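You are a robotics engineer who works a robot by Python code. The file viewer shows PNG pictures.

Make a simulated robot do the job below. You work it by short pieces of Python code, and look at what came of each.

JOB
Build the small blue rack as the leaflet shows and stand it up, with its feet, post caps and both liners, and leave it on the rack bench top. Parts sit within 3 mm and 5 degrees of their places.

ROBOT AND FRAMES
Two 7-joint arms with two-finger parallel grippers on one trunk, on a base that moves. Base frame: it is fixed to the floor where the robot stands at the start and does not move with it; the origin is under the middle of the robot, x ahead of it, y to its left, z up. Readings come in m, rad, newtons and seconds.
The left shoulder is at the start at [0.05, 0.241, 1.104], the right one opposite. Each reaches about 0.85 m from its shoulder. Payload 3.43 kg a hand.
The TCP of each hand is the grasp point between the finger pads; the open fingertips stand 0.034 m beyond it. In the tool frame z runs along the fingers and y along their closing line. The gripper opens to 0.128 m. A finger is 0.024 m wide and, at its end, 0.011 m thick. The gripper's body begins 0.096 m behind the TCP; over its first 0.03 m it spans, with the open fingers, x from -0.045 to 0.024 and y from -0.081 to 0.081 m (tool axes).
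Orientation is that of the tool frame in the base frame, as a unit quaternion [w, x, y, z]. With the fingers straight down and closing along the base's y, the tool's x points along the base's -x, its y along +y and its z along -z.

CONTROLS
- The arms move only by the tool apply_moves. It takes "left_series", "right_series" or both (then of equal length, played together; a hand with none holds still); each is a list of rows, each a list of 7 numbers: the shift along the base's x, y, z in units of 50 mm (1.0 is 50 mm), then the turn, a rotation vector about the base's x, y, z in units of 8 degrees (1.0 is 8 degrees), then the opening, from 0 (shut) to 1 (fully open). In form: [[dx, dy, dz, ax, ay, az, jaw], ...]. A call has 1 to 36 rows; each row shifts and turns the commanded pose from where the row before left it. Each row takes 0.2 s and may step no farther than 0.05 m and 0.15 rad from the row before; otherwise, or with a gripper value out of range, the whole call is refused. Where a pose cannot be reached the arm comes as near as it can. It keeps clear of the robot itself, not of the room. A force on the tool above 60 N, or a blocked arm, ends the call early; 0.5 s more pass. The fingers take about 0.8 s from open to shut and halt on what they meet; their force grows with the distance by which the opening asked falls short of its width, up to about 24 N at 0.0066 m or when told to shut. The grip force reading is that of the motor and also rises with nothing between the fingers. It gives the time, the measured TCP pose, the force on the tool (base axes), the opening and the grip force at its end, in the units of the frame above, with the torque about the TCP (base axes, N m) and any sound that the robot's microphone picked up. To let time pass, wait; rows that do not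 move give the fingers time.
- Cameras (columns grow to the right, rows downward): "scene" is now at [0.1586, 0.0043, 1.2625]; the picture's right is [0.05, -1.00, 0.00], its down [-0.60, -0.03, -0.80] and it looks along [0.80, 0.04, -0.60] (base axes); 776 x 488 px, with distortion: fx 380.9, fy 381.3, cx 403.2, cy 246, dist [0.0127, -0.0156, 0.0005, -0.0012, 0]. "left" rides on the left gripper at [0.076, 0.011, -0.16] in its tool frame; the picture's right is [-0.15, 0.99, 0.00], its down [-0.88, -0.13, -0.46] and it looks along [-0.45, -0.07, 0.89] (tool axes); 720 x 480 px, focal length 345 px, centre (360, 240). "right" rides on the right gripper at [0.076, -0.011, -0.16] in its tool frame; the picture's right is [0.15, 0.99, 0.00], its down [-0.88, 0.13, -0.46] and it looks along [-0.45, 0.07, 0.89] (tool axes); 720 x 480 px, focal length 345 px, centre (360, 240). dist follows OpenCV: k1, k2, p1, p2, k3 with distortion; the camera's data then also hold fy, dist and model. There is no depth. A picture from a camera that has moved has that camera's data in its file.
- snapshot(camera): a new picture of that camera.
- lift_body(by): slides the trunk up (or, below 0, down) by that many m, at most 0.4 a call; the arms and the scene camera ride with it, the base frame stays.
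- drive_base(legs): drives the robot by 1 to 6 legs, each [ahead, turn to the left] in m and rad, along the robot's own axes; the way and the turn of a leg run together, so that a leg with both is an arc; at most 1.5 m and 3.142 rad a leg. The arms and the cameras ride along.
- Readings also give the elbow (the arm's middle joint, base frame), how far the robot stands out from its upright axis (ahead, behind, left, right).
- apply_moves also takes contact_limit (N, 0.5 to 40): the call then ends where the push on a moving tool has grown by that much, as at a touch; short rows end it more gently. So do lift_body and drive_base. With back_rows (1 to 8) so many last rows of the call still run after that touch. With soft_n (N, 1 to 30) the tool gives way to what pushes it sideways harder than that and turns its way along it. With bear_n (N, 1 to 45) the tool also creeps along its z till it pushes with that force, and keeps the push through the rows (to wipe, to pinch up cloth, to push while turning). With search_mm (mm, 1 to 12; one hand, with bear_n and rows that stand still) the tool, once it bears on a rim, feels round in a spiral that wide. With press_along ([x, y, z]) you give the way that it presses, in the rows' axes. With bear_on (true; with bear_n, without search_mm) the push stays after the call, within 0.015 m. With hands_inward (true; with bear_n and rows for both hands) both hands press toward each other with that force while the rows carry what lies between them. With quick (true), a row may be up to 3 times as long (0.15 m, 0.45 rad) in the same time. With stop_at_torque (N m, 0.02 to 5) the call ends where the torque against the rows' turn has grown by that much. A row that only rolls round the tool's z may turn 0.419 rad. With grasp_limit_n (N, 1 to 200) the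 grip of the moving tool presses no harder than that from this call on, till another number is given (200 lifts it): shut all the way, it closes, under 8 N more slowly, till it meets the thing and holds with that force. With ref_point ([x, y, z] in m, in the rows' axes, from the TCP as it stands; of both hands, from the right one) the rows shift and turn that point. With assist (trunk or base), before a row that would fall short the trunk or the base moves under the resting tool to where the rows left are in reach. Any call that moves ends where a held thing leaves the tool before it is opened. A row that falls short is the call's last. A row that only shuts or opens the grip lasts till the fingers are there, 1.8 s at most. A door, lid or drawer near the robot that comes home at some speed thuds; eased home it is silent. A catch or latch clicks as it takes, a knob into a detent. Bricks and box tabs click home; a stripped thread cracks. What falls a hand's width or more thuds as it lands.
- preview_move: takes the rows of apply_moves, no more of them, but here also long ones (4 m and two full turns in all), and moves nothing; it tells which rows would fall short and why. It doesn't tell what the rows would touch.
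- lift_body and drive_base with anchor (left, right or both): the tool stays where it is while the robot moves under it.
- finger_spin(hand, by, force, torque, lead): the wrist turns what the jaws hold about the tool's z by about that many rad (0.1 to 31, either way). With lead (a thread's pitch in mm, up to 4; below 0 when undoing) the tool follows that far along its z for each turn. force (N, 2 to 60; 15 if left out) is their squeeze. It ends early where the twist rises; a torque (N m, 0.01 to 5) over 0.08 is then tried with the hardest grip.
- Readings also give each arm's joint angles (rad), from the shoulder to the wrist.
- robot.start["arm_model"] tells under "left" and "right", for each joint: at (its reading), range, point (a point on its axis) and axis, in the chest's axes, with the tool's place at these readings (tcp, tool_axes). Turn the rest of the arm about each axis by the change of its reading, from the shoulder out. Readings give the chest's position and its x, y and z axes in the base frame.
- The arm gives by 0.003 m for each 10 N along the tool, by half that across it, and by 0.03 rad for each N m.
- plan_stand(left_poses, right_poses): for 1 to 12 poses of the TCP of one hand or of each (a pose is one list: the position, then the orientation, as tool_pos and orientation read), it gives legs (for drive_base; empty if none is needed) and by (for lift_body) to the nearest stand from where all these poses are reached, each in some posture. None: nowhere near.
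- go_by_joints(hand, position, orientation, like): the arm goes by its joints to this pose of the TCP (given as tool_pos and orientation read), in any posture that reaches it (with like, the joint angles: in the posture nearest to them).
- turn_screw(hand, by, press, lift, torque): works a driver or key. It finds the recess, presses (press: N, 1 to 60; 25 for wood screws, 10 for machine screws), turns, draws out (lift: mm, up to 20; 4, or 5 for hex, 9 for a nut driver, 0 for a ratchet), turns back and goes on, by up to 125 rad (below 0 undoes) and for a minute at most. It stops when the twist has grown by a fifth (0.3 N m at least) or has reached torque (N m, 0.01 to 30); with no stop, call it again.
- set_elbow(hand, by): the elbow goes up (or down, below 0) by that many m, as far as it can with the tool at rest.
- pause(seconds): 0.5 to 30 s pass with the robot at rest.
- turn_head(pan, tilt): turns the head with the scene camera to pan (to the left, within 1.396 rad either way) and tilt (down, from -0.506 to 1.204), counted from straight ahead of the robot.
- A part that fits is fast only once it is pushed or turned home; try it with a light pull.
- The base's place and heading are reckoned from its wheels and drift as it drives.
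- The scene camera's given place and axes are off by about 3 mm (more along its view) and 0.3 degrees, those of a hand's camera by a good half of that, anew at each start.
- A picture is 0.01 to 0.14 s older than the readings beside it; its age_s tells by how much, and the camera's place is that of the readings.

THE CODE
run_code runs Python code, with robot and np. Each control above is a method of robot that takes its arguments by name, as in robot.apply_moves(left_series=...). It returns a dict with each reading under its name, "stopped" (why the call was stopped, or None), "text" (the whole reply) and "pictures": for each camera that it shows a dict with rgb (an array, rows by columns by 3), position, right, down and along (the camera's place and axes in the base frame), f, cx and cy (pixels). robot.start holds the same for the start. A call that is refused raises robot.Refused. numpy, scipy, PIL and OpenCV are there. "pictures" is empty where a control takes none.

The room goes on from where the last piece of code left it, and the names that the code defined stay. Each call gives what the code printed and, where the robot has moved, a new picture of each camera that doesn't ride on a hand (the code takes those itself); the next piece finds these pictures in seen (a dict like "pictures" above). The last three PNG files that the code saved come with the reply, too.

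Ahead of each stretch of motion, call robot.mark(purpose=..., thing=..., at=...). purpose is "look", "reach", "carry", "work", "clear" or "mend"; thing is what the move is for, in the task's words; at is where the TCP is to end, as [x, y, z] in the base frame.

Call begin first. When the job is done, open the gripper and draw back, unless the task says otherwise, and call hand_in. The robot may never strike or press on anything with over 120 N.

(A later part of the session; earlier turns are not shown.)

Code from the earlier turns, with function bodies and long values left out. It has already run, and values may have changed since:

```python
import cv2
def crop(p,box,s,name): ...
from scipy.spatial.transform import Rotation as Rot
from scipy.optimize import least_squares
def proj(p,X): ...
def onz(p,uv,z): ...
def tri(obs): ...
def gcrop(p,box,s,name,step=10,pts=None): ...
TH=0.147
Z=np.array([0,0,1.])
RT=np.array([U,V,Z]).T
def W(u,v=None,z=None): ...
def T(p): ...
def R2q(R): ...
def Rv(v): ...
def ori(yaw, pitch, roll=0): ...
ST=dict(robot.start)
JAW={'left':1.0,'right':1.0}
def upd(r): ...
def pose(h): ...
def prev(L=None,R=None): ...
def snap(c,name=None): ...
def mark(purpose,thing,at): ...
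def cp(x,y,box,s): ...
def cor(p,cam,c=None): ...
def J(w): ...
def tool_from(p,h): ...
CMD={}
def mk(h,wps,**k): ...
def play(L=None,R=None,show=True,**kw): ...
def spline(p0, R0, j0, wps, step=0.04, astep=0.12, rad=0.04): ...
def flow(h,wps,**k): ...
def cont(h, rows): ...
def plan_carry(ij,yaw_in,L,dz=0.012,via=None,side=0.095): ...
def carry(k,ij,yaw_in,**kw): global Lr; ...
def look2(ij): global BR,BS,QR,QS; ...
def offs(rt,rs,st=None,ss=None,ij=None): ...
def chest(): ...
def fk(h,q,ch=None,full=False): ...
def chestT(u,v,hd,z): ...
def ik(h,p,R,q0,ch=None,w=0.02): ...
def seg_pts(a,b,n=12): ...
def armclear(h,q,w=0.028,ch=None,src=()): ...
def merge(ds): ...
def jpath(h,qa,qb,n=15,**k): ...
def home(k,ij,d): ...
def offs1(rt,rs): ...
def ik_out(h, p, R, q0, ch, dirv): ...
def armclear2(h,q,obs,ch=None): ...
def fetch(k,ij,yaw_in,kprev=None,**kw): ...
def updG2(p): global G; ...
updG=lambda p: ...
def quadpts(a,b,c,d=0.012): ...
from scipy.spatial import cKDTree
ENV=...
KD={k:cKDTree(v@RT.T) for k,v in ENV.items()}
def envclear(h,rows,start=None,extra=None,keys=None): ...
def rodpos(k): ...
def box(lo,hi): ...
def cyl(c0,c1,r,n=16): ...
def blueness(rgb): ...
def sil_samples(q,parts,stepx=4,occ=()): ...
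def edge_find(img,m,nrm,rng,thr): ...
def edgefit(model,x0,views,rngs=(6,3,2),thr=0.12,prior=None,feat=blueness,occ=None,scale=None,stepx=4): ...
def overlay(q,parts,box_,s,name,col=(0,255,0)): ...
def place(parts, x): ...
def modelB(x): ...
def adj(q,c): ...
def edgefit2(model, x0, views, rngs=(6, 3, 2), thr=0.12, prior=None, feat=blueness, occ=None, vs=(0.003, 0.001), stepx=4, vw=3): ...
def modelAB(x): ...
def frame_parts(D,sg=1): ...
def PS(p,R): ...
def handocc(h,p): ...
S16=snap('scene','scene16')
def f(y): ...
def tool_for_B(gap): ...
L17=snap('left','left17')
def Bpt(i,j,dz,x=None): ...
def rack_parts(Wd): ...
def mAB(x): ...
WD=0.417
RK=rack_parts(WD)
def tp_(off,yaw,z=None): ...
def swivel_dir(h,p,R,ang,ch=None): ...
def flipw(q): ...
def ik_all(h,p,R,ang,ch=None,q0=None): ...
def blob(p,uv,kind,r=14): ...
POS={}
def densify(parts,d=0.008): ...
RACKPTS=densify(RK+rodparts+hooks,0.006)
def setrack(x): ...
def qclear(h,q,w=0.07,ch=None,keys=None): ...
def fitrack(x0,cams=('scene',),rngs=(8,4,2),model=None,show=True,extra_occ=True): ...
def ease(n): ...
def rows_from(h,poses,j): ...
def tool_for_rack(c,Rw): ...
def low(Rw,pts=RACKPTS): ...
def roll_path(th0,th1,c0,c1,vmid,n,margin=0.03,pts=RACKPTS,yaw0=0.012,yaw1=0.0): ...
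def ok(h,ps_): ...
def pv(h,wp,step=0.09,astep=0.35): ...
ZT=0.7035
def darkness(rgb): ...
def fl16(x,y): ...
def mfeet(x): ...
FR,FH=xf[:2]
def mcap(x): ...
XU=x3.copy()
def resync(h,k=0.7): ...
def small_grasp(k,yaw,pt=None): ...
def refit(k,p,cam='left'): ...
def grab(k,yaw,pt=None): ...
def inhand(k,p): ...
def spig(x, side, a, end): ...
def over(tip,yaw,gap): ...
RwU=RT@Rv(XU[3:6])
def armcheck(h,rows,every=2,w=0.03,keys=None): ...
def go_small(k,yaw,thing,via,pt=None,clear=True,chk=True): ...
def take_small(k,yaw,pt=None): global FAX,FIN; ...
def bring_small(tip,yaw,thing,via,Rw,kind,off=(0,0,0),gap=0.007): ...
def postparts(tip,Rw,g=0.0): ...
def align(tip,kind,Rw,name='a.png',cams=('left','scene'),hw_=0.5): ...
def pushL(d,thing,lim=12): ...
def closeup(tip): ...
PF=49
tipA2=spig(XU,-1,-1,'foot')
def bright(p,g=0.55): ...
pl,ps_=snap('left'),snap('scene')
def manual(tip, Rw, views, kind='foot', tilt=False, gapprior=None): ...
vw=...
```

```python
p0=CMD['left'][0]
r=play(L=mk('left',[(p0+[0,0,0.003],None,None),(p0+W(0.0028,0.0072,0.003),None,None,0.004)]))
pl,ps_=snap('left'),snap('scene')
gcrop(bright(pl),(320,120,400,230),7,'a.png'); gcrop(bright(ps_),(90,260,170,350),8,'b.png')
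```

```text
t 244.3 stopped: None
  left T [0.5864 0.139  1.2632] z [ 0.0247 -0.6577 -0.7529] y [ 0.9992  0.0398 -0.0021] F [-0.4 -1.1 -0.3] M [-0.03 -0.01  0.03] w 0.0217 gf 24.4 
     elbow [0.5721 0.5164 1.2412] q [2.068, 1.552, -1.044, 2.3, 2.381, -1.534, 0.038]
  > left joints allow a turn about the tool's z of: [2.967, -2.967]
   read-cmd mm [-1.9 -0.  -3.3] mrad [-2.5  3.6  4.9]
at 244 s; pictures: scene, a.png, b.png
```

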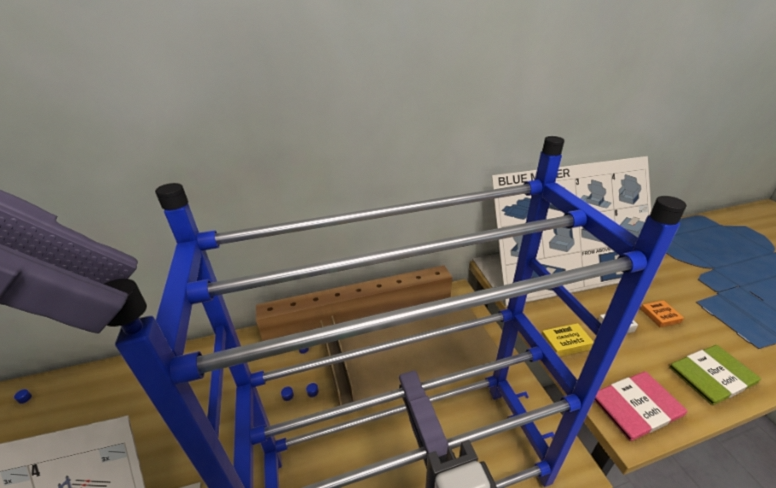

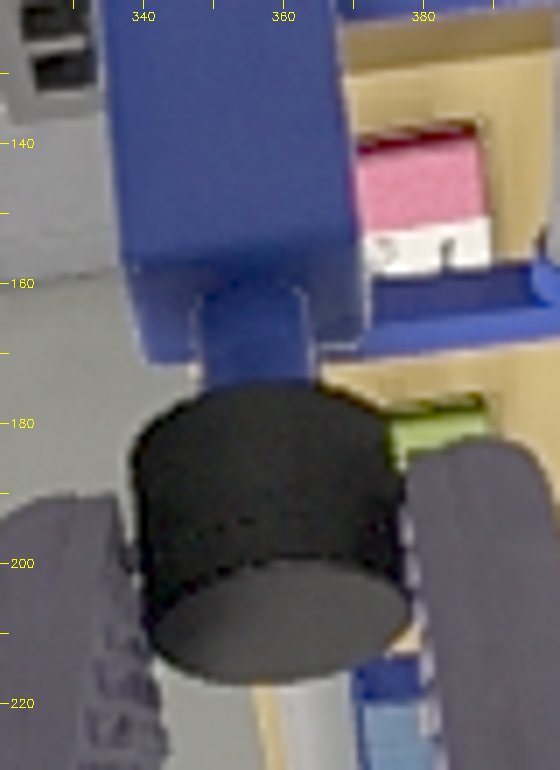

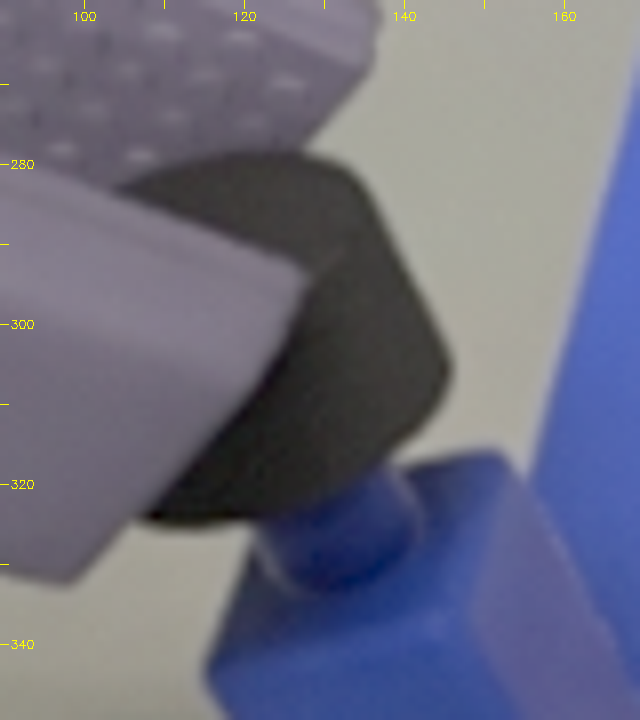

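```python
vw=[(cor(pl,'left'),(320,120),7,{(-1,1):(122,264),(1,1):(358,245),(-1,-1):(146,363),(1,-1):(370,347)},[(133,465),(160,418),(210,390),(280,379),(350,395),(138,560),(147,640),(200,677),(265,686),(340,673),(405,630),(405,540)]),
    (cor(ps_,'scene'),(90,260),8,{(-1,1):(205,672),(-1,-1):(465,610),(1,-1):(505,452)},[(455,372),(435,415),(385,460),(300,505),(200,530),(145,524),(380,215),(420,295),(260,149),(320,157),(180,163),(125,186)])]
d=manual(tipA2,RwU,vw)
assert np.abs(d[:2]).max()<3
def seat(d,thing,tip):
    p0=CMD['left'][0]; z0=pose('left')[0][2]; c=W(-d[0]/1000,-d[1]/1000,0); gap=d[2]/1000
    mark("work",thing,p0+c-[0,0,gap+0.01])
    play(L=mk('left',[(p0+c-[0,0,max(gap-0.002,0)],None,None,0.004)]),show=False)
    r=play(L=[[0,0,0,0,0,0,0]]*4,bear_n=13,search_mm=3,press_along=[0,0,-1])
    print('went on by mm',round((z0-pose('left')[0][2]-gap)*1000,1)); closeup(tip); return r
r=seat(d,"foot",tipA2)
```

```text
part-spigot [-0.4  0.3  4.5] tilt deg [-0.1 -0. ] rms 0.49
t 247.3 stopped: stopped in row 4 (left hand): it sank and bears again, or is held from two sides; the commanded pose is now the measured one
  left T [0.5869 0.1388 1.2498] z [ 0.0205 -0.6748 -0.7377] y [0.9996 0.0284 0.0017] F [-0.5  1.2 -0.1] M [-0.03  0.01 -0.06] w 0.0217 gf 23.7 
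     elbow [0.5532 0.5279 1.2303] q [2.035, 1.618, -1.058, 2.346, 2.377, -1.484, -0.021]
  > left joints allow a turn about the tool's z of: [2.967, -2.967]
  > the left tool went since the first touch: [-0.0005, 0.0006, -0.0007]
  > heard: snap
  > stopped in row 4 (left hand): it sank and bears again, or is held from two sides; the commanded pose is now the measured one
   read-cmd mm [0. 0. 0.] mrad [0. 0. 0.]
went on by mm 8.9
at 247 s; pictures: scene, a.png
```

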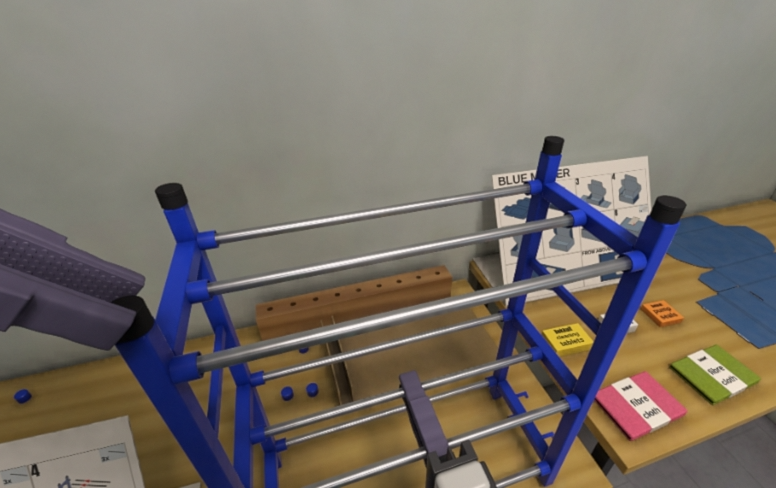

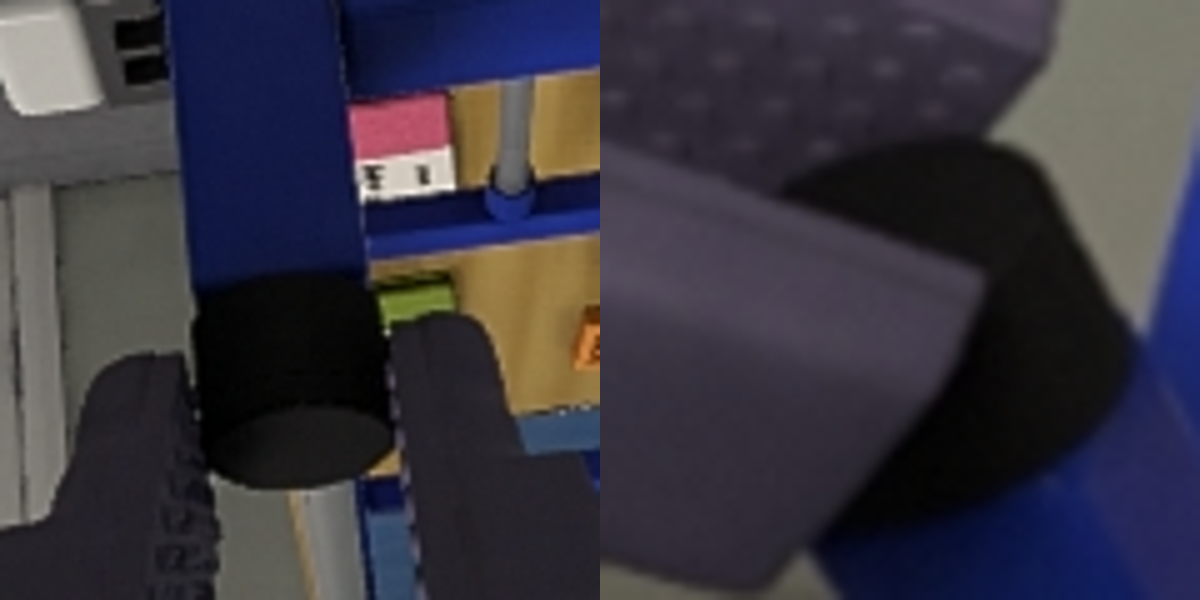

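```python
feetp=[cyl([a*0.082,0.274,s*WD/2],[a*0.082,0.290,s*WD/2],0.0113) for a in(-1,1) for s in(-1,1)]
RACKPTS2=np.vstack([RACKPTS,densify(feetp,0.006)])
def setrack(x): KD['rack']=cKDTree(place([RACKPTS2],x)[0])
# liner tabs, from earlier pictures of this stand
cL17,cS16=cor(L17,'left'),cor(S16,'scene')
gcrop(S16,(290,200,420,320),6,'a.png'); gcrop(L17,(380,160,500,300),6,'b.png')
for k in('c1','c2','c3'): print(k,T(POS[k]))
bx=ST['robot x, y, heading']; bT=T([bx[0],bx[1],0]); hd=np.degrees(bx[2]-TH); print(bT,hd,T(ST['chest position']))
for fw in(0.06,0.10,0.14):
    for z in(1.21,1.15):
        ch=chestT(bT[0]+fw*np.cos(np.radians(hd)),bT[1]+fw*np.sin(np.radians(hd)),hd,z); o=[]
        for pt,yaw in((56,34),(50,34)):
            g,Rf=small_grasp('c4',yaw,pt)
            q,e1,e2=ik_out('left',g,Rf,[1.2,0.9,-2.0,0.9,1.1,-0.4,1.1],ch,swivel_dir('left',g,Rf,20,ch)); o.append((pt,round(float(q[3]),2),round(float(e1),4),qclear('left',q,0.038,ch,keys=['leaflet'])))
        print(fw,z,o)
for (bu,bv,hh) in[(0.30,0.115,-30),(0.29,0.15,-30),(0.30,0.17,-20)]:
    for z in(1.21,1.16):
        ch=chestT(bu,bv,hh,z); g,Rf=small_grasp('c4',25,56)
        q,e1,e2=ik_out('left',g,Rf,[1.2,0.9,-2.0,0.9,1.1,-0.4,1.1],ch,swivel_dir('left',g,Rf,20,ch)); print(bu,bv,hh,z,round(float(q[3]),2),round(float(e1),4),qclear('left',q,0.038,ch,keys=['leaflet']))
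```

```text
c1 [0.8846 0.0923 0.7105]
c2 [0.8771 0.0439 0.7105]
c3 [0.9933 0.0498 0.7105]
[0.2413 0.0705 0.    ] -29.450030669724313 [0.243  0.0706 1.221 ]
0.06 1.21 [(56, 0.26, 0.0006, {'leaflet': (0.04, 'fore')}), (50, 0.55, 0.0, {'leaflet': (0.037, 'fore')})]
0.06 1.15 [(56, 0.7, 0.0, {'leaflet': (0.046, 'fore')}), (50, 0.86, 0.0, {'leaflet': (0.036, 'fore')})]
0.1 1.21 [(56, 0.6, 0.0, {'leaflet': (0.064, 'fore')}), (50, 0.75, 0.0, {'leaflet': (0.052, 'fore')})]
0.1 1.15 [(56, 0.87, 0.0, {'leaflet': (0.06, 'fore')}), (50, 1.0, 0.0, {'leaflet': (0.044, 'fore')})]
0.14 1.21 [(56, 0.76, 0.0, {'leaflet': (0.079, 'fore')}), (50, 0.88, 0.0, {'leaflet': (0.065, 'fore')})]
0.14 1.15 [(56, 1.0, 0.0001, {'leaflet': (0.063, 'fore')}), (50, 1.1, 0.0001, {'leaflet': (0.046, 'fore')})]
0.3 0.115 -30 1.21 0.85 0.0 {'leaflet': (0.061, 'fore')}
0.3 0.115 -30 1.16 1.03 0.0 {'leaflet': (0.056, 'fore')}
0.29 0.15 -30 1.21 0.9 0.0 {'leaflet': (0.06, 'fore')}
0.29 0.15 -30 1.16 1.07 0.0 {'leaflet': (0.054, 'fore')}
0.3 0.17 -20 1.21 0.84 0.0 {'leaflet': (0.049, 'fore')}
0.3 0.17 -20 1.16 1.03 0.0 {'leaflet': (0.043, 'fore')}
at 247 s; pictures: a.png, b.png
```

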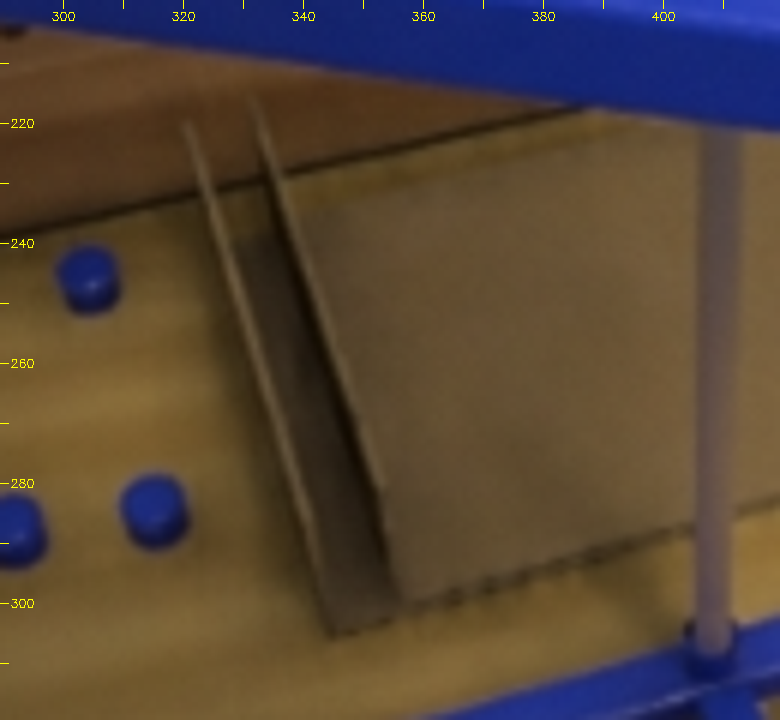

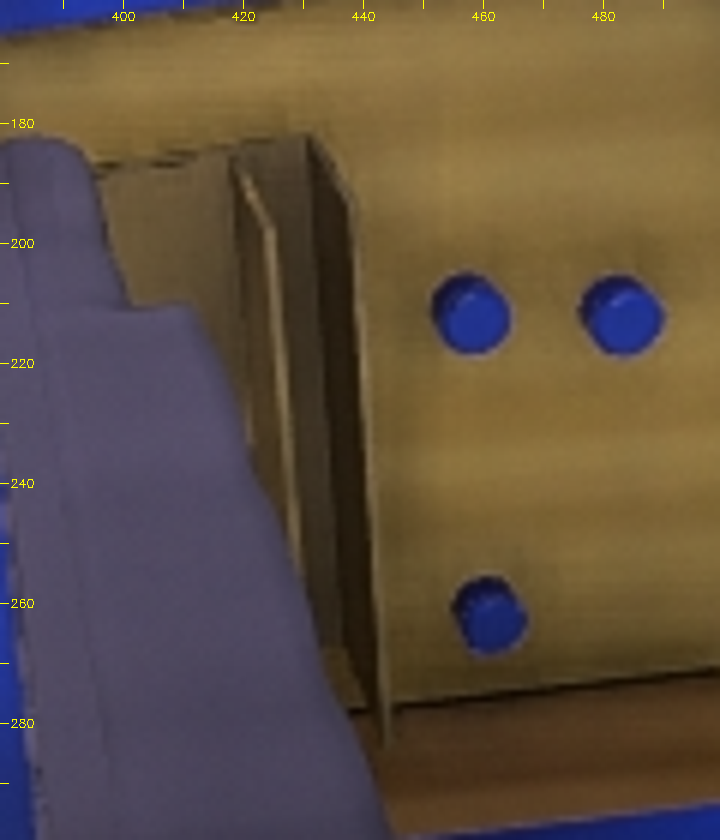

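```python
a=lambda x,y:cp(x,y,(290,200),6); b=lambda x,y:cp(x,y,(380,160),6)
for nm,pa_,pb_ in[('tab1 top back',a(187,124),b(386,742)),('tab1 top front',a(307,513),b(353,207)),('tab1 foot front',a(335,637),b(309,136)),('tab2 top front',a(380,488),b(271,228)),('tab2 foot front',a(400,605),b(234,160))]:
    X_,e=tri([(cS16,pa_),(cL17,pb_)]); print(nm,T(X_),e)
```

```text
tab1 top back [ 0.996  -0.0007  0.7733] [array([0.9, 0.5]), array([0.9, 0.7])]
tab1 top front [ 0.8091 -0.0059  0.7768] [array([1. , 0.4]), array([1. , 0.6])]
tab1 foot front [ 0.8116 -0.0057  0.7024] [array([0.4, 0.1]), array([0.4, 0.2])]
tab2 top front [ 0.8121 -0.0296  0.7764] [array([0.7, 0.3]), array([0.8, 0.4])]
tab2 foot front [ 0.8156 -0.0296  0.7046] [array([0.5, 0.2]), array([0.5, 0.3])]
at 247 s; pictures: none, as the robot has not moved
```

```python
ENV['tabs']=np.vstack([quadpts((0.81,v,0.703),(0.998,v+0.005,0.703),(0.81,v,0.778),0.005) for v in(-0.005,-0.029)]); KD['tabs']=cKDTree(ENV['tabs']@RT.T)
for k in('c1','c2','c3','c4'): POS[k][2]=ZT
for cu,cv in[(0.66,-0.10),(0.66,-0.14)]:
    setrack(np.r_[cu,cv,0.9935,-np.pi/2,0,0]); print(cu,cv)
    for k in('c1','c2','c3'):
        res=[]
        for pt in(50,58,68):
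            for yaw in(-30,-45,-60,-75):
                g,Rf=small_grasp(k,yaw,pt)
                q,e1,e2=ik_out('left',g,Rf,[1.3,0.9,-1.8,1.2,1.4,-0.6,0.6],None,swivel_dir('left',g,Rf,25))
                c=qclear('left',q,0.034,keys=['rack','leaflet','tabs','block'])
                if e1<0.001: res.append((min(v[0] for v in c.values()),pt,yaw,round(float(q[3]),2),c))
        res.sort(key=lambda t:-t[0])
        for t in res[:3]: print(' ',k,t)
```

```text
0.66 -0.1
  c1 (0.037, 58, -75, 1.2, {'tabs': (0.071, 'fing'), 'rack': (0.037, 'body'), 'leaflet': (0.039, 'fore'), 'block': (0.091, 'body')})
  c1 (0.037, 68, -75, 1.17, {'tabs': (0.069, 'fing'), 'rack': (0.037, 'body'), 'block': (0.086, 'body'), 'leaflet': (0.059, 'fore')})
  c1 (0.018, 58, -60, 1.35, {'tabs': (0.066, 'fing'), 'rack': (0.018, 'body'), 'leaflet': (0.018, 'wrist')})
  c2 (0.02, 68, -75, 1.15, {'tabs': (0.021, 'fing'), 'rack': (0.02, 'body'), 'block': (0.092, 'body'), 'leaflet': (0.069, 'fore')})
  c2 (0.017, 50, -75, 1.2, {'tabs': (0.025, 'fing'), 'rack': (0.017, 'body'), 'block': (0.095, 'body'), 'leaflet': (0.017, 'fore')})
  c2 (0.017, 58, -75, 1.2, {'tabs': (0.023, 'fing'), 'rack': (0.017, 'body'), 'block': (0.094, 'body'), 'leaflet': (0.04, 'fore')})
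  c3 (0.01, 50, -30, 1.03, {'block': (0.01, 'fing'), 'tabs': (0.018, 'fing'), 'rack': (0.033, 'wrist'), 'leaflet': (0.043, 'fore')})
  c3 (0.008, 58, -30, 0.91, {'block': (0.008, 'fing'), 'tabs': (0.017, 'fing'), 'rack': (0.046, 'fore'), 'leaflet': (0.068, 'fore')})
  c3 (0.007, 50, -45, 0.91, {'block': (0.007, 'fing'), 'tabs': (0.019, 'fing'), 'rack': (0.077, 'wrist'), 'leaflet': (0.041, 'fore')})
0.66 -0.14
  c1 (0.047, 68, -75, 1.17, {'tabs': (0.069, 'fing'), 'rack': (0.047, 'body'), 'block': (0.086, 'body'), 'leaflet': (0.059, 'fore')})
  c1 (0.039, 58, -75, 1.2, {'tabs': (0.071, 'fing'), 'rack': (0.047, 'body'), 'leaflet': (0.039, 'fore'), 'block': (0.091, 'body')})
  c1 (0.038, 68, -60, 1.28, {'tabs': (0.064, 'fing'), 'rack': (0.038, 'body'), 'block': (0.093, 'body'), 'leaflet': (0.051, 'fore')})
  c2 (0.023, 58, -75, 1.2, {'tabs': (0.023, 'fing'), 'rack': (0.027, 'body'), 'block': (0.094, 'body'), 'leaflet': (0.04, 'fore')})
  c2 (0.021, 68, -75, 1.15, {'tabs': (0.021, 'fing'), 'rack': (0.027, 'body'), 'block': (0.092, 'body'), 'leaflet': (0.069, 'fore')})
  c2 (0.017, 50, -75, 1.2, {'tabs': (0.025, 'fing'), 'rack': (0.027, 'body'), 'block': (0.095, 'body'), 'leaflet': (0.017, 'fore')})
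  c3 (0.01, 50, -30, 1.03, {'block': (0.01, 'fing'), 'tabs': (0.018, 'fing'), 'rack': (0.053, 'wrist'), 'leaflet': (0.043, 'fore')})
  c3 (0.008, 58, -30, 0.91, {'block': (0.008, 'fing'), 'tabs': (0.017, 'fing'), 'rack': (0.069, 'wrist'), 'leaflet': (0.068, 'fore')})
  c3 (0.007, 50, -45, 0.91, {'block': (0.007, 'fing'), 'tabs': (0.019, 'fing'), 'rack': (0.084, 'body'), 'leaflet': (0.041, 'fore')})
at 247 s; pictures: none, as the robot has not moved
```

```python
print('bench front edge',[T(onz(cS16,uv,ZT)).round(3) for uv in[(592,366),(213,484)]])
setrack(XU)
p0=CMD['left'][0]
clr=mk('left',[(None,None,J(0.036)),(p0+[0,0,0.03],None,None,0.015)])
pw=W(0.93,0.27,1.08)
Lw=spline(*cont('left',clr),[(W(0.68,0.17,1.305),ori(-80,52),None),(W(0.85,0.25,1.27),ori(-55,58),None),(pw,ori(-50,62),None)],rad=0.04)
print(envclear('left',Lw,start=cont('left',clr))); r=prev(L=clr+Lw); assert r['text'].startswith('every')
mark("clear","foot",pw); r=play(L=clr+Lw)
r=upd(robot.turn_head(pan=0.2,tilt=0.75))
x4,info=fitrack(XU)
tp,Rt=CMD['right']; RinR=Rt.T@RT@Rv(x4[3:6]); tinR=Rt.T@(W(x4[:3])-tp); HELD=RACKPTS2@RinR.T+tinR
cUp=np.array([0.657,-0.105,0.9935])
ps0=[tool_for_rack(W(x4[:3]+[0,0,dz]),RT@Rv(x4[3:6])) for dz in(0.008,0.02,0.035)]
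ps=roll_path(np.pi/2,-np.pi/2,x4[:3]+[0,0,0.035],cUp+[0,0,0.03],-0.15,32,pts=RACKPTS2,yaw0=0,yaw1=0)
zs=np.array([p_[2] for p_,_ in ps]); print(zs.round(3))
```

```text
bench front edge [array([ 0.547, -0.402,  0.704]), array([0.568, 0.249, 0.704])]
{'rack': (0.022, 'fing')}
16 rows: every row is in reach
t 251.2 stopped: None
  left T [0.9327 0.2698 1.0778] z [ 0.2999 -0.3585 -0.8841] y [ 0.7654  0.6436 -0.0014] F [-0.1 -0.3 -0.1] M [-0.01  0.   -0.03] w 0.0359 gf 0.2 
     elbow [0.603  0.4989 1.2239] q [1.487, 1.456, -1.283, 1.513, 1.698, -1.311, -0.311]
  > left joints allow a turn about the tool's z of: [2.618, -3.316]
   read-cmd mm [ 2.7 -0.2 -2.2] mrad [0.9 2.6 1. ]
rack [ 0.6693 -0.09    0.9384  1.573   0.0011 -0.0018] moved [-0.4 -0.3 -0.  -0.3  0.5 -0.5] [618] [0.33]
[0.98  0.99  1.001 1.013 1.024 1.034 1.042 1.047 1.049 1.047 1.041 1.031 1.016 1.001 0.991 0.991 1.001 1.02  1.044 1.065 1.08  1.091 1.098 1.099
 1.097 1.091 1.083 1.073 1.061 1.049 1.037 1.026]
at 252 s; pictures: scene
```

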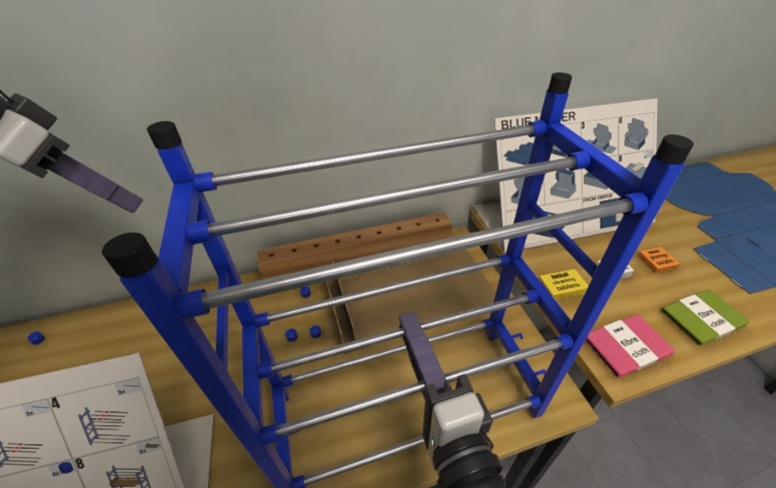

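```python
i1,i2=6,22
ps=[(np.r_[p_[:2],max(p_[2],np.interp(i,[i1,i2],[zs[i1],zs[i2]])) if i1<=i<=i2 else p_[2]],Q) for i,(p_,Q) in enumerate(ps)]
R=rows_from('right',ps0+ps,0); print(len(R),np.abs(np.array(R)[:,:3]).max(),np.abs(np.array(R)[:,3]).max())
print(envclear('right',R[2:],start=(*ps0[1],0),extra=HELD,keys=['leaflet','bench2','stuff2','mailer','tabs'])); r=prev(R=R)
pts=fk('left',ST['left_joint angles'],full=True)[2]; armp=np.vstack([seg_pts(pts[1],pts[3]),seg_pts(pts[3],pts[5])])
dl=min(cKDTree(HELD@Q.T+q).query(armp)[0].min() for q,Q in ps)-0.065; print('left arm',dl)
assert r['text'].startswith('every') and dl>0.03
mark("carry","rack",ps[-1][0]-[0,0,0.03])
r=play(R=R)
x5,info=fitrack(np.r_[cUp+[0,0,0.03],-np.pi/2,0,0]); overlay(info['views'][0],place(RK,x5),(0,0,776,488),1.6,'a.png')
```

```text
35 0.30000000000000027 0.8687479552917967
{'bench2': (0.072, 'held'), 'tabs': (0.05, 'held'), 'table': (0.028, 'held'), 'leaflet': (0.039, 'held')}
35 rows: every row is in reach
left arm 0.10051927561856927
t 259.8 stopped: None
  right T [ 0.6404 -0.1028  1.0256] z [ 1.      0.0021 -0.0071] y [-0.0071 -0.0005 -1.    ] F [ 0.5 -0.4 -7.6] M [ 0.01  0.13 -0.02] w 0.0113 gf 24.5 
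     elbow [ 0.3372 -0.3884  1.086 ] q [1.134, 0.436, -1.93, 2.217, 2.471, 1.395, -2.983]
  > right joints allow a turn about the tool's z of: [4.363, -0.698]
   read-cmd mm [ 1.2  0.5 -0.2] mrad [2.7 6.3 2.6]
rack [ 0.6576 -0.1064  1.0268 -1.5722  0.0068  0.0119] moved [ 0.6 -1.4  3.3 -1.4 11.9  3.2] [684] [0.35]
at 260 s; pictures: scene, a.png
```

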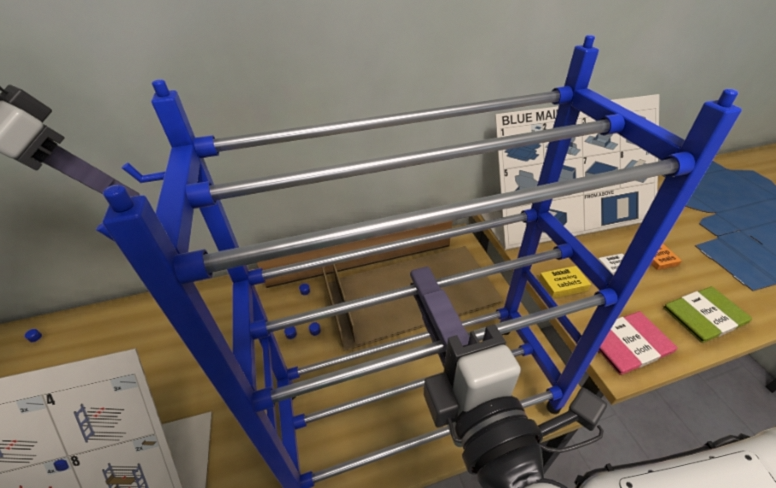

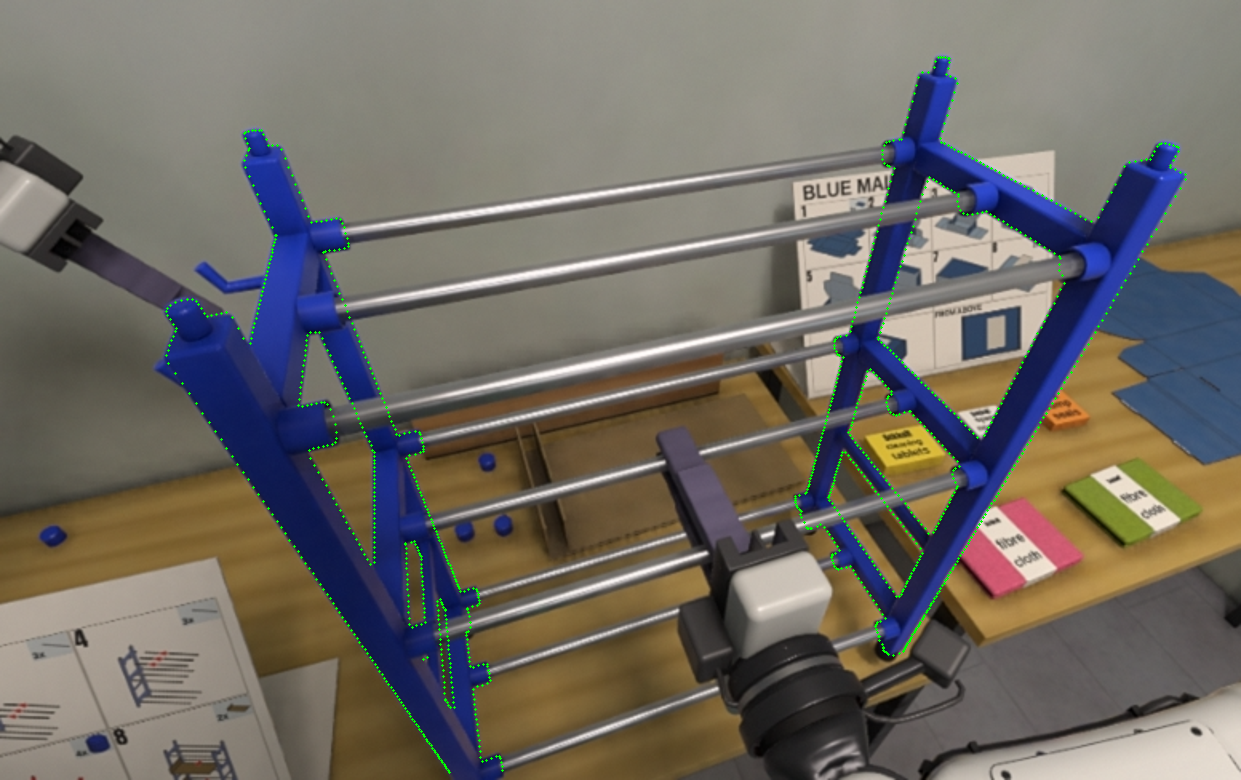

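```python
import inspect
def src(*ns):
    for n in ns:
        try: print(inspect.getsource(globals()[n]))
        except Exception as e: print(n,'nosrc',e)
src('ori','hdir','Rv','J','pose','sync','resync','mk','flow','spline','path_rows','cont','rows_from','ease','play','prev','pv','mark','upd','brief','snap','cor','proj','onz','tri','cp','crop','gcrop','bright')
```

```text
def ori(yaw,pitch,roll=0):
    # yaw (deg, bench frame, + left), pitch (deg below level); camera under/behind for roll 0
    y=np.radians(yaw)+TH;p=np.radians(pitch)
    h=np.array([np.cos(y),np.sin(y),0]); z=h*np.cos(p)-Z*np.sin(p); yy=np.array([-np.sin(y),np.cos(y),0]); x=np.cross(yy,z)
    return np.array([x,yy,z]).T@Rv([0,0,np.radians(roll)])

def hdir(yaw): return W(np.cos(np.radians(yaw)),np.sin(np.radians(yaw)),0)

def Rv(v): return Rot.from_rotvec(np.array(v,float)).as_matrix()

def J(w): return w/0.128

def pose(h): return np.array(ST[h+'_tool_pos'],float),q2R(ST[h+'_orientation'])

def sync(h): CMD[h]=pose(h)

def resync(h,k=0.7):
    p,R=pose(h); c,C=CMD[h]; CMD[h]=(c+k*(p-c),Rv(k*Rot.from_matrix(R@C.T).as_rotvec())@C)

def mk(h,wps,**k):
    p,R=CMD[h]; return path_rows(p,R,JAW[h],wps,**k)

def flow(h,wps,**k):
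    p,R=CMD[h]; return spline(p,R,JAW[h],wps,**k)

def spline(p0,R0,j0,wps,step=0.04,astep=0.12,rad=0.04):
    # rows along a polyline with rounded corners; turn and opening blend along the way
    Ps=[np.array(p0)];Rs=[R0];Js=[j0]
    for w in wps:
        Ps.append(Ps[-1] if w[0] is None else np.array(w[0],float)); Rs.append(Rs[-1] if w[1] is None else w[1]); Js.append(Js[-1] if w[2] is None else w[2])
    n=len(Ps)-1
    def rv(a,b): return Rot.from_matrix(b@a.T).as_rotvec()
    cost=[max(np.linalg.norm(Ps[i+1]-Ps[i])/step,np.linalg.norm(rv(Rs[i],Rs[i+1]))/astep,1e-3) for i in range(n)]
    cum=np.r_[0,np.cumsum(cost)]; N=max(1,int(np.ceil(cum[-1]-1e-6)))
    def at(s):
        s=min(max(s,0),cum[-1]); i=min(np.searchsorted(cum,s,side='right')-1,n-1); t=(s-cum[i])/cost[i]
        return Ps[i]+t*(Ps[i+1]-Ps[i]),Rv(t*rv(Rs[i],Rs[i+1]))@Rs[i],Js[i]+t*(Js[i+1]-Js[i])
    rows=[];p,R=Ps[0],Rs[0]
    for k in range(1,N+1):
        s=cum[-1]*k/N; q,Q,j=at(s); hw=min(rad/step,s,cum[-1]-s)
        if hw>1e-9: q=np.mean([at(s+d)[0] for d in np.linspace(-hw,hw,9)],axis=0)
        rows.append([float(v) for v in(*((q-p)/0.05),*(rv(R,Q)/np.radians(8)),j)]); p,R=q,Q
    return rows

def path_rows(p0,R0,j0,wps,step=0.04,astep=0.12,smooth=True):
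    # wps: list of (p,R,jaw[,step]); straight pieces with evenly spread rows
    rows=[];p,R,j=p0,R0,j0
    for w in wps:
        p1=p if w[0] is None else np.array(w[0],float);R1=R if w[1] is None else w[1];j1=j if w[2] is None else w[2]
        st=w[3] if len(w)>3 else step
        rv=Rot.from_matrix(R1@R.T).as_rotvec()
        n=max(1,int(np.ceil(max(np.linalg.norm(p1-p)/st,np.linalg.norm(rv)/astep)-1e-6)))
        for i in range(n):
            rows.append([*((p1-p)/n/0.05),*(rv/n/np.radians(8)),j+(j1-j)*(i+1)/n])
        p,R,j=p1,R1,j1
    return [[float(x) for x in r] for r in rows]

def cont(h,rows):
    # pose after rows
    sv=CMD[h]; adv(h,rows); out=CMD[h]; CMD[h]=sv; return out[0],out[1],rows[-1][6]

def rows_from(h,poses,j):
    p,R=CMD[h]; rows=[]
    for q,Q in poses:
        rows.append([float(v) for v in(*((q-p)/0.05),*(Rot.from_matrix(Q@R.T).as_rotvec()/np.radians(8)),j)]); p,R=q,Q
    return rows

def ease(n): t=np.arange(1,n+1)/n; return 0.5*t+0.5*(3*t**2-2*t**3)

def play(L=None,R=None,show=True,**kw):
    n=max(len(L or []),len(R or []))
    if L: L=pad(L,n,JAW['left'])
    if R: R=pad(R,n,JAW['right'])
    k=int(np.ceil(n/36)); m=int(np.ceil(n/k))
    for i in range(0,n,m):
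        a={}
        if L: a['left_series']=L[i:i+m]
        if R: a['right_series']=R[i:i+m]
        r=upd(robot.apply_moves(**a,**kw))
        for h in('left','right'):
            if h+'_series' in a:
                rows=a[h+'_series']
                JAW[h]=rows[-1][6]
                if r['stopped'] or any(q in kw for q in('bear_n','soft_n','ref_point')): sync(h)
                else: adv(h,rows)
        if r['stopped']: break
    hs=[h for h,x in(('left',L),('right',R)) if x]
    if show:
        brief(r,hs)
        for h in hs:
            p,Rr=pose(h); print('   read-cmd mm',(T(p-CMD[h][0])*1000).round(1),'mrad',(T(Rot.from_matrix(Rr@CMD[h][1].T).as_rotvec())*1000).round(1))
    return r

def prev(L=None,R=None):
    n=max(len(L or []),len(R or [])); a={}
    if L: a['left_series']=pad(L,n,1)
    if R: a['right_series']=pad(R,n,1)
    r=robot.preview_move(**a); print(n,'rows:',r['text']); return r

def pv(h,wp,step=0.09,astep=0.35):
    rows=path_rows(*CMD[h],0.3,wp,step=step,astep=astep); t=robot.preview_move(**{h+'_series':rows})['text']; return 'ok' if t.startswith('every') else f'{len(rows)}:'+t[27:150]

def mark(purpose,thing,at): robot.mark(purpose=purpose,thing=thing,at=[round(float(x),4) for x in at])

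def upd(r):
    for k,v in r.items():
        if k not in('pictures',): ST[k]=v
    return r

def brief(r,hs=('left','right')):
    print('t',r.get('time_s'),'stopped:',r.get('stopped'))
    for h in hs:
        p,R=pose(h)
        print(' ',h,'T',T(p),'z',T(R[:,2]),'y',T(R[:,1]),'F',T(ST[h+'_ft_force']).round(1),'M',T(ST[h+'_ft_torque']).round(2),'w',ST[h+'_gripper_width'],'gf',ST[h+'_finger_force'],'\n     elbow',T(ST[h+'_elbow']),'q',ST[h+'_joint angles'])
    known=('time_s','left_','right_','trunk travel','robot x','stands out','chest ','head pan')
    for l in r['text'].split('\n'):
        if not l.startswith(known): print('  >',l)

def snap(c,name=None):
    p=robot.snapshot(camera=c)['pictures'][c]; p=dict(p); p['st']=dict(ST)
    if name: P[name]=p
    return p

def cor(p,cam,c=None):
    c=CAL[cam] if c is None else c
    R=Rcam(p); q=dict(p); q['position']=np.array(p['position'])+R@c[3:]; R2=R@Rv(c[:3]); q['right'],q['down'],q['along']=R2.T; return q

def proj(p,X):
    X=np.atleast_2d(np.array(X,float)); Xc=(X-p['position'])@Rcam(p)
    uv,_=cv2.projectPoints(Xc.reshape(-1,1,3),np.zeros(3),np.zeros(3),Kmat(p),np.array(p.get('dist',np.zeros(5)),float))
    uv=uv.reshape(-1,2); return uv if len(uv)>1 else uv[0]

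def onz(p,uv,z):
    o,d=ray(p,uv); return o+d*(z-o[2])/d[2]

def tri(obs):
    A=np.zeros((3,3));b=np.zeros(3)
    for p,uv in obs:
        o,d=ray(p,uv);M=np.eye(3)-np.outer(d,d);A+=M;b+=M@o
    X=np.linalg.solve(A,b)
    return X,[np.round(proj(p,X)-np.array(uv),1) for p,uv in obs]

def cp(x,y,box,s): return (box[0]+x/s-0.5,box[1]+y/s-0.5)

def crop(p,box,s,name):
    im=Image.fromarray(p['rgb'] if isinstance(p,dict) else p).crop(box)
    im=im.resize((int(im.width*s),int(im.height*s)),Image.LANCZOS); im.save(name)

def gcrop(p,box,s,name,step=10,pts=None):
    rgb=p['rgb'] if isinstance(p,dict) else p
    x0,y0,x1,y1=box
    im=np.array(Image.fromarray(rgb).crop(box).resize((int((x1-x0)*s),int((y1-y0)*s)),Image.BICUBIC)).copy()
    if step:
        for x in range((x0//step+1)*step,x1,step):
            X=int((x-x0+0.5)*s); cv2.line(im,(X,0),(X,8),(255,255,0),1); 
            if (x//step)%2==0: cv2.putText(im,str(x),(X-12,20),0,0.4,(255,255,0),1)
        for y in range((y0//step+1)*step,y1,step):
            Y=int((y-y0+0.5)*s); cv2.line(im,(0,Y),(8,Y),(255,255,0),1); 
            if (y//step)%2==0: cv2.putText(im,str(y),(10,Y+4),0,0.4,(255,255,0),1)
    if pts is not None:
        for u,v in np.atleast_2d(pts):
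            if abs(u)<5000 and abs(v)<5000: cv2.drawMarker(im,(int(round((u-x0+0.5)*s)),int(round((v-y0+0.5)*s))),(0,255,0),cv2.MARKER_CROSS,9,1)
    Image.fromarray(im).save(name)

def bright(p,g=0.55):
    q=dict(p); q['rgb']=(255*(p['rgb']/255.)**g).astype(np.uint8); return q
at 260 s; pictures: none, as the robot has not moved
```

```python
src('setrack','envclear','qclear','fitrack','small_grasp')
p=snap('scene'); crop(p,(0,0,776,488),1.6,'a.png')
print(T(pose('right')[0]),T(CMD['right'][0]),ST['right_ft_force'],ST['left_joint angles'],ST['right_joint angles'])
```

```text
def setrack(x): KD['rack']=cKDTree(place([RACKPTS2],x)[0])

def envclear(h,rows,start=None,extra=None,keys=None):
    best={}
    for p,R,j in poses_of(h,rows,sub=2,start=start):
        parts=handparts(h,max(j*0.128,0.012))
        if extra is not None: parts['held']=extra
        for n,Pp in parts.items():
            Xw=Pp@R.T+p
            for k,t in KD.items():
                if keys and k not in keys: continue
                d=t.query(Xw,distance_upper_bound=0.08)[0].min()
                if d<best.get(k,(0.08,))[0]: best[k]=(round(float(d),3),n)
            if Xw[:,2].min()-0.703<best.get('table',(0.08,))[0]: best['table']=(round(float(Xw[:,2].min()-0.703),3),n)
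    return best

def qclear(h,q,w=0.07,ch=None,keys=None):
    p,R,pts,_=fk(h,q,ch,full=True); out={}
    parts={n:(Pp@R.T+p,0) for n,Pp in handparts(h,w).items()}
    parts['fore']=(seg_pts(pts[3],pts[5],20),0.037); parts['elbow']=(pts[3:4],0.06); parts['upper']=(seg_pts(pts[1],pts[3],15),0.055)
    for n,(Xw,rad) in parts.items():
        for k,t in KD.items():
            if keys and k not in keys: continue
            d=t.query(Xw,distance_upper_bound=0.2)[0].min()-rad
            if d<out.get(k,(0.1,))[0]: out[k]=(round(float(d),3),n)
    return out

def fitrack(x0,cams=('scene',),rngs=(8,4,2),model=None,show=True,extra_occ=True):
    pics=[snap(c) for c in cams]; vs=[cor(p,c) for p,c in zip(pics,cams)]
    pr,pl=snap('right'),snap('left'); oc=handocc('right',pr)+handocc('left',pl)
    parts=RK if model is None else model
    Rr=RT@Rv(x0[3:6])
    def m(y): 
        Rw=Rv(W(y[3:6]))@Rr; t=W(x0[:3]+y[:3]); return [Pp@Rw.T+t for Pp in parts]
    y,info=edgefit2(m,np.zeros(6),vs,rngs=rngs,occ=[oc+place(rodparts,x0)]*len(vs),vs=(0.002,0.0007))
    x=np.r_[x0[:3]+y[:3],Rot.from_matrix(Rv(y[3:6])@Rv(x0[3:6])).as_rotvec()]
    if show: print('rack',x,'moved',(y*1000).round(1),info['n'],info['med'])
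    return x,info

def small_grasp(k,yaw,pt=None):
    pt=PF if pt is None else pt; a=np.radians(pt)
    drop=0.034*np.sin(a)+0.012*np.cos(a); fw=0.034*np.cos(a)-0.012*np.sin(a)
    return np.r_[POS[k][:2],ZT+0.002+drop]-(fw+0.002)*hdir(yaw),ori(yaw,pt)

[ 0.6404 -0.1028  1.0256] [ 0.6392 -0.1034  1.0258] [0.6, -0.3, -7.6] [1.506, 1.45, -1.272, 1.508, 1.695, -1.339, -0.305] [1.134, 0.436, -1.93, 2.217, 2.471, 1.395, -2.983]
at 260 s; pictures: a.png
```

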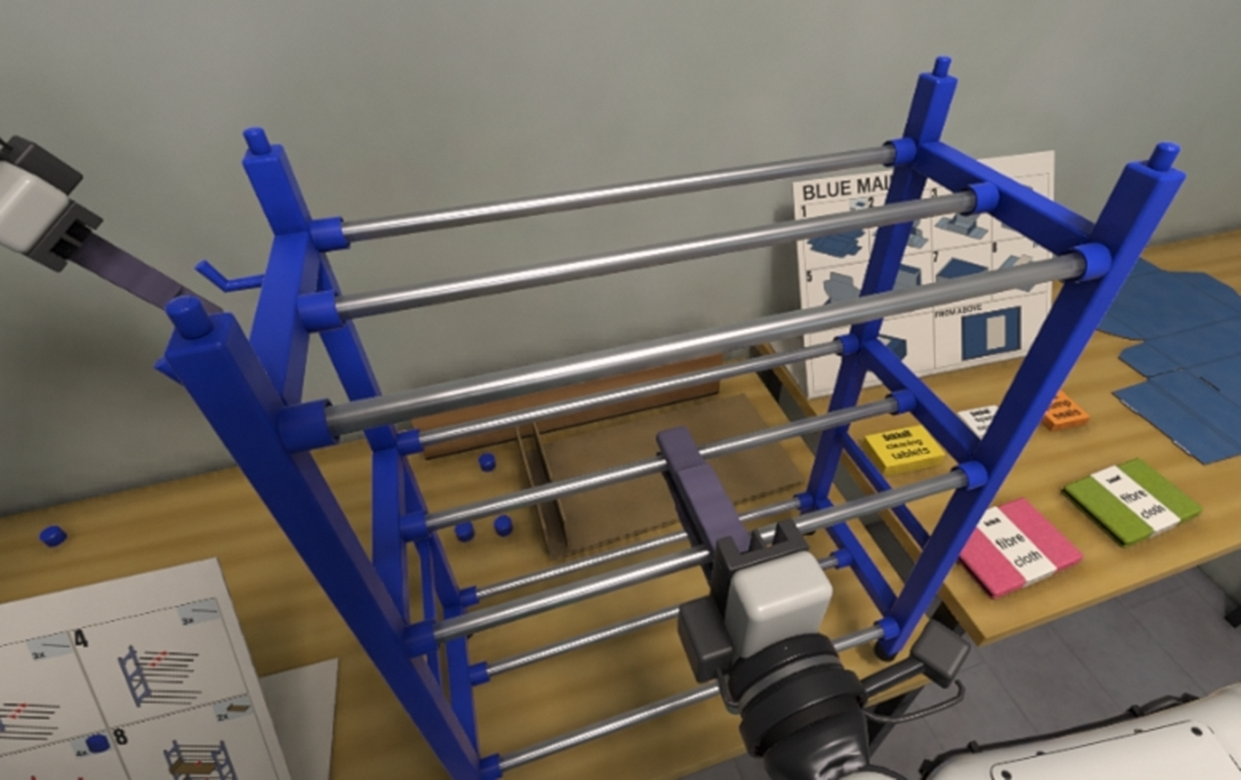

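```python
err=Rot.from_matrix(Rv(x5[3:6])@Rv([-np.pi/2,0,0]).T).as_rotvec(); print(err)
p0,R0=CMD['right']; R1=Rv(-W(err[0],err[1],0))@R0
rows=mk('right',[(p0-[0,0,0.024],R1,None,0.006),(p0-[0,0,0.042],None,None,0.002)])
prev(R=rows)
mark("carry","rack",p0-[0,0,0.033])
r=play(R=rows,contact_limit=7.5)
x6,info=fitrack(np.r_[cUp,-np.pi/2,0,0])
print(Rot.from_matrix(Rv(x6[3:6])@Rv([-np.pi/2,0,0]).T).as_rotvec())
overlay(info['views'][0],place(RK,x6),(0,0,776,488),1.6,'a.png')
```

```text
[-0.0014  0.0119  0.0032]
13 rows: every row is in reach
t 263.0 stopped: stopped in row 12 (right hand): the force on the tool changed by as much as was asked; the commanded pose now lies on the row's line, as far along as the tool got
  right T [ 0.6411 -0.1038  0.9927] z [0.9999 0.0012 0.01  ] y [ 0.01   -0.0007 -0.9999] F [-0.5 -1.  -1.6] M [0.   0.21 0.03] w 0.0113 gf 23.5 
     elbow [ 0.333  -0.3856  1.0704] q [1.084, 0.421, -1.986, 2.121, 2.367, 1.379, -2.902]
  > right joints allow a turn about the tool's z of: [4.887, -0.698]
  > stopped in row 12 (right hand): the force on the tool changed by as much as was asked; the commanded pose now lies on the row's line, as far along as the tool got
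   read-cmd mm [0. 0. 0.] mrad [0. 0. 0.]
rack [ 0.6588 -0.1067  0.995  -1.5684 -0.0071 -0.0004] moved [ 1.8 -1.7  1.5  2.4 -4.8  4.3] [652] [0.37]
[ 0.0024 -0.0048  0.0043]
at 263 s; pictures: scene, a.png
```

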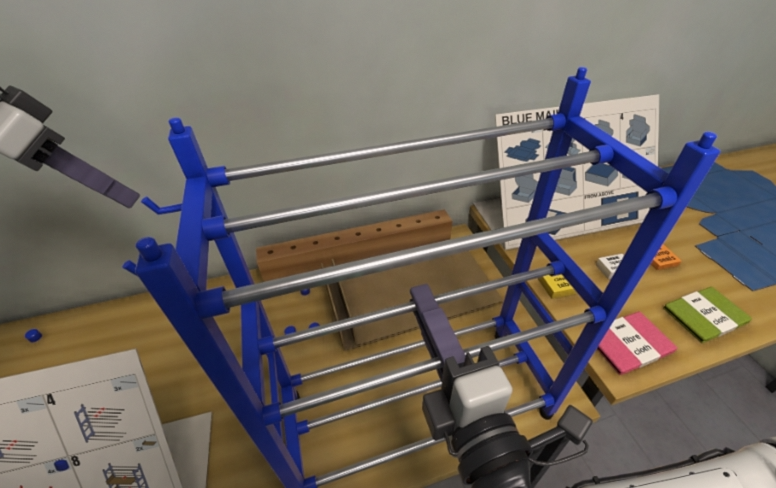

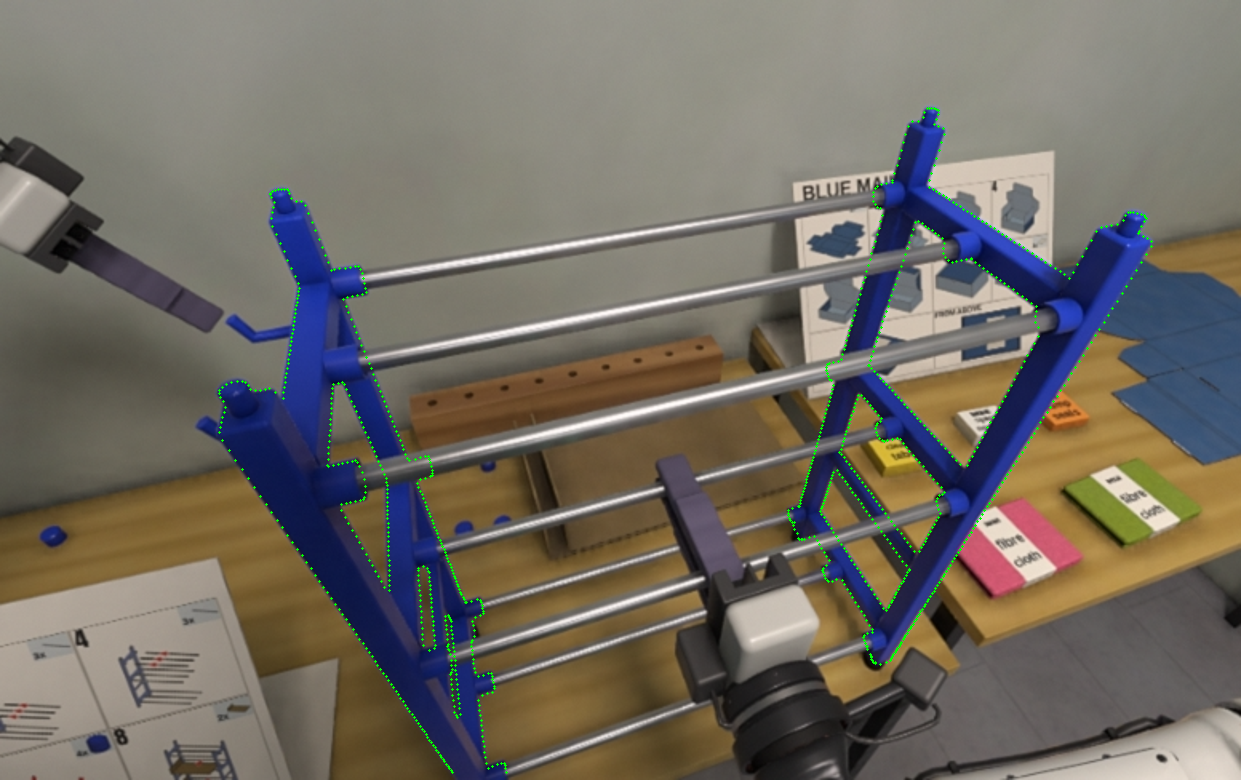

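```python
setrack(x6); print(RACKPTS2.min(0),RACKPTS2.max(0))
tips={n:spig(x6,s,a,'top') for n,(s,a) in dict(Af=(-1,-1),Ar=(-1,1),Bf=(1,-1),Br=(1,1)).items()}
for n,t in tips.items(): print(n,T(t))
PF=62
print(T(CMD['left'][0]),JAW['left'])
for k,yaw,pt in(('c1',-75,62),('c2',-80,62),('c3',-25,56)):
    g,Rf=small_grasp(k,yaw,pt)
    L=flow('left',[(g+W(-0.01,0,0.08),Rf,J(0.038)),(g+[0,0,0.022],Rf,None),(g,Rf,None)],rad=0.04)
    print(k,T(g),envclear('left',L),pv('left',[(g+W(-0.01,0,0.08),Rf,None),(g,Rf,None)]))
    q,e1,e2=ik('left',g,Rf,ST['left_joint angles']); print('   ',q,e1,e2,qclear('left',q,0.038))
```

```text
[-0.0926 -0.2344 -0.2191] [0.0926 0.29   0.2485]
Af [ 0.5765 -0.3161  1.2285]
Ar [ 0.7405 -0.3154  1.2292]
Bf [0.5747 0.1009 1.2294]
Br [0.7387 0.1016 1.2302]
[0.93 0.27 1.08] 0.28125
c1 [0.8827 0.0994 0.7412] {'rack': (0.035, 'body'), 'leaflet': (0.061, 'wrist'), 'tabs': (0.07, 'fing'), 'table': (0.003, 'fing')} ok
    [ 0.8996  0.9348 -1.397   1.2056  1.6864 -0.6819 -0.7353] 2.292094853607029e-05 0.00015068830253286966 {'tabs': (0.07, 'fing'), 'rack': (0.039, 'body'), 'block': (0.089, 'body'), 'leaflet': (0.022, 'fore')}
c2 [0.8759 0.0512 0.7412] {'rack': (0.023, 'body'), 'leaflet': (0.074, 'cam'), 'tabs': (0.024, 'fing'), 'table': (0.003, 'fing')} ok
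    [ 0.9311  0.825  -1.3946  1.1503  1.6545 -0.7289 -0.7575] 2.6050814652692635e-05 0.0001401499169566975 {'tabs': (0.024, 'fing'), 'rack': (0.028, 'body'), 'block': (0.087, 'body'), 'leaflet': (0.023, 'fore')}
c3 [0.9833 0.0545 0.7404] {'rack': (0.04, 'wrist'), 'leaflet': (0.074, 'cam'), 'block': (0.009, 'fing'), 'tabs': (0.014, 'fing'), 'table': (0.003, 'fing'), 'wall': (0.073, 'fing')} ok
    [ 0.917   0.6491 -1.3144  0.9776  0.8377 -0.6422  0.6583] 2.8310118460030032e-05 0.00044228803287101943 {'wall': (0.073, 'fing'), 'block': (0.009, 'fing'), 'tabs': (0.014, 'fing'), 'rack': (0.043, 'fore'), 'leaflet': (0.022, 'fore')}
at 263 s; pictures: scene
```

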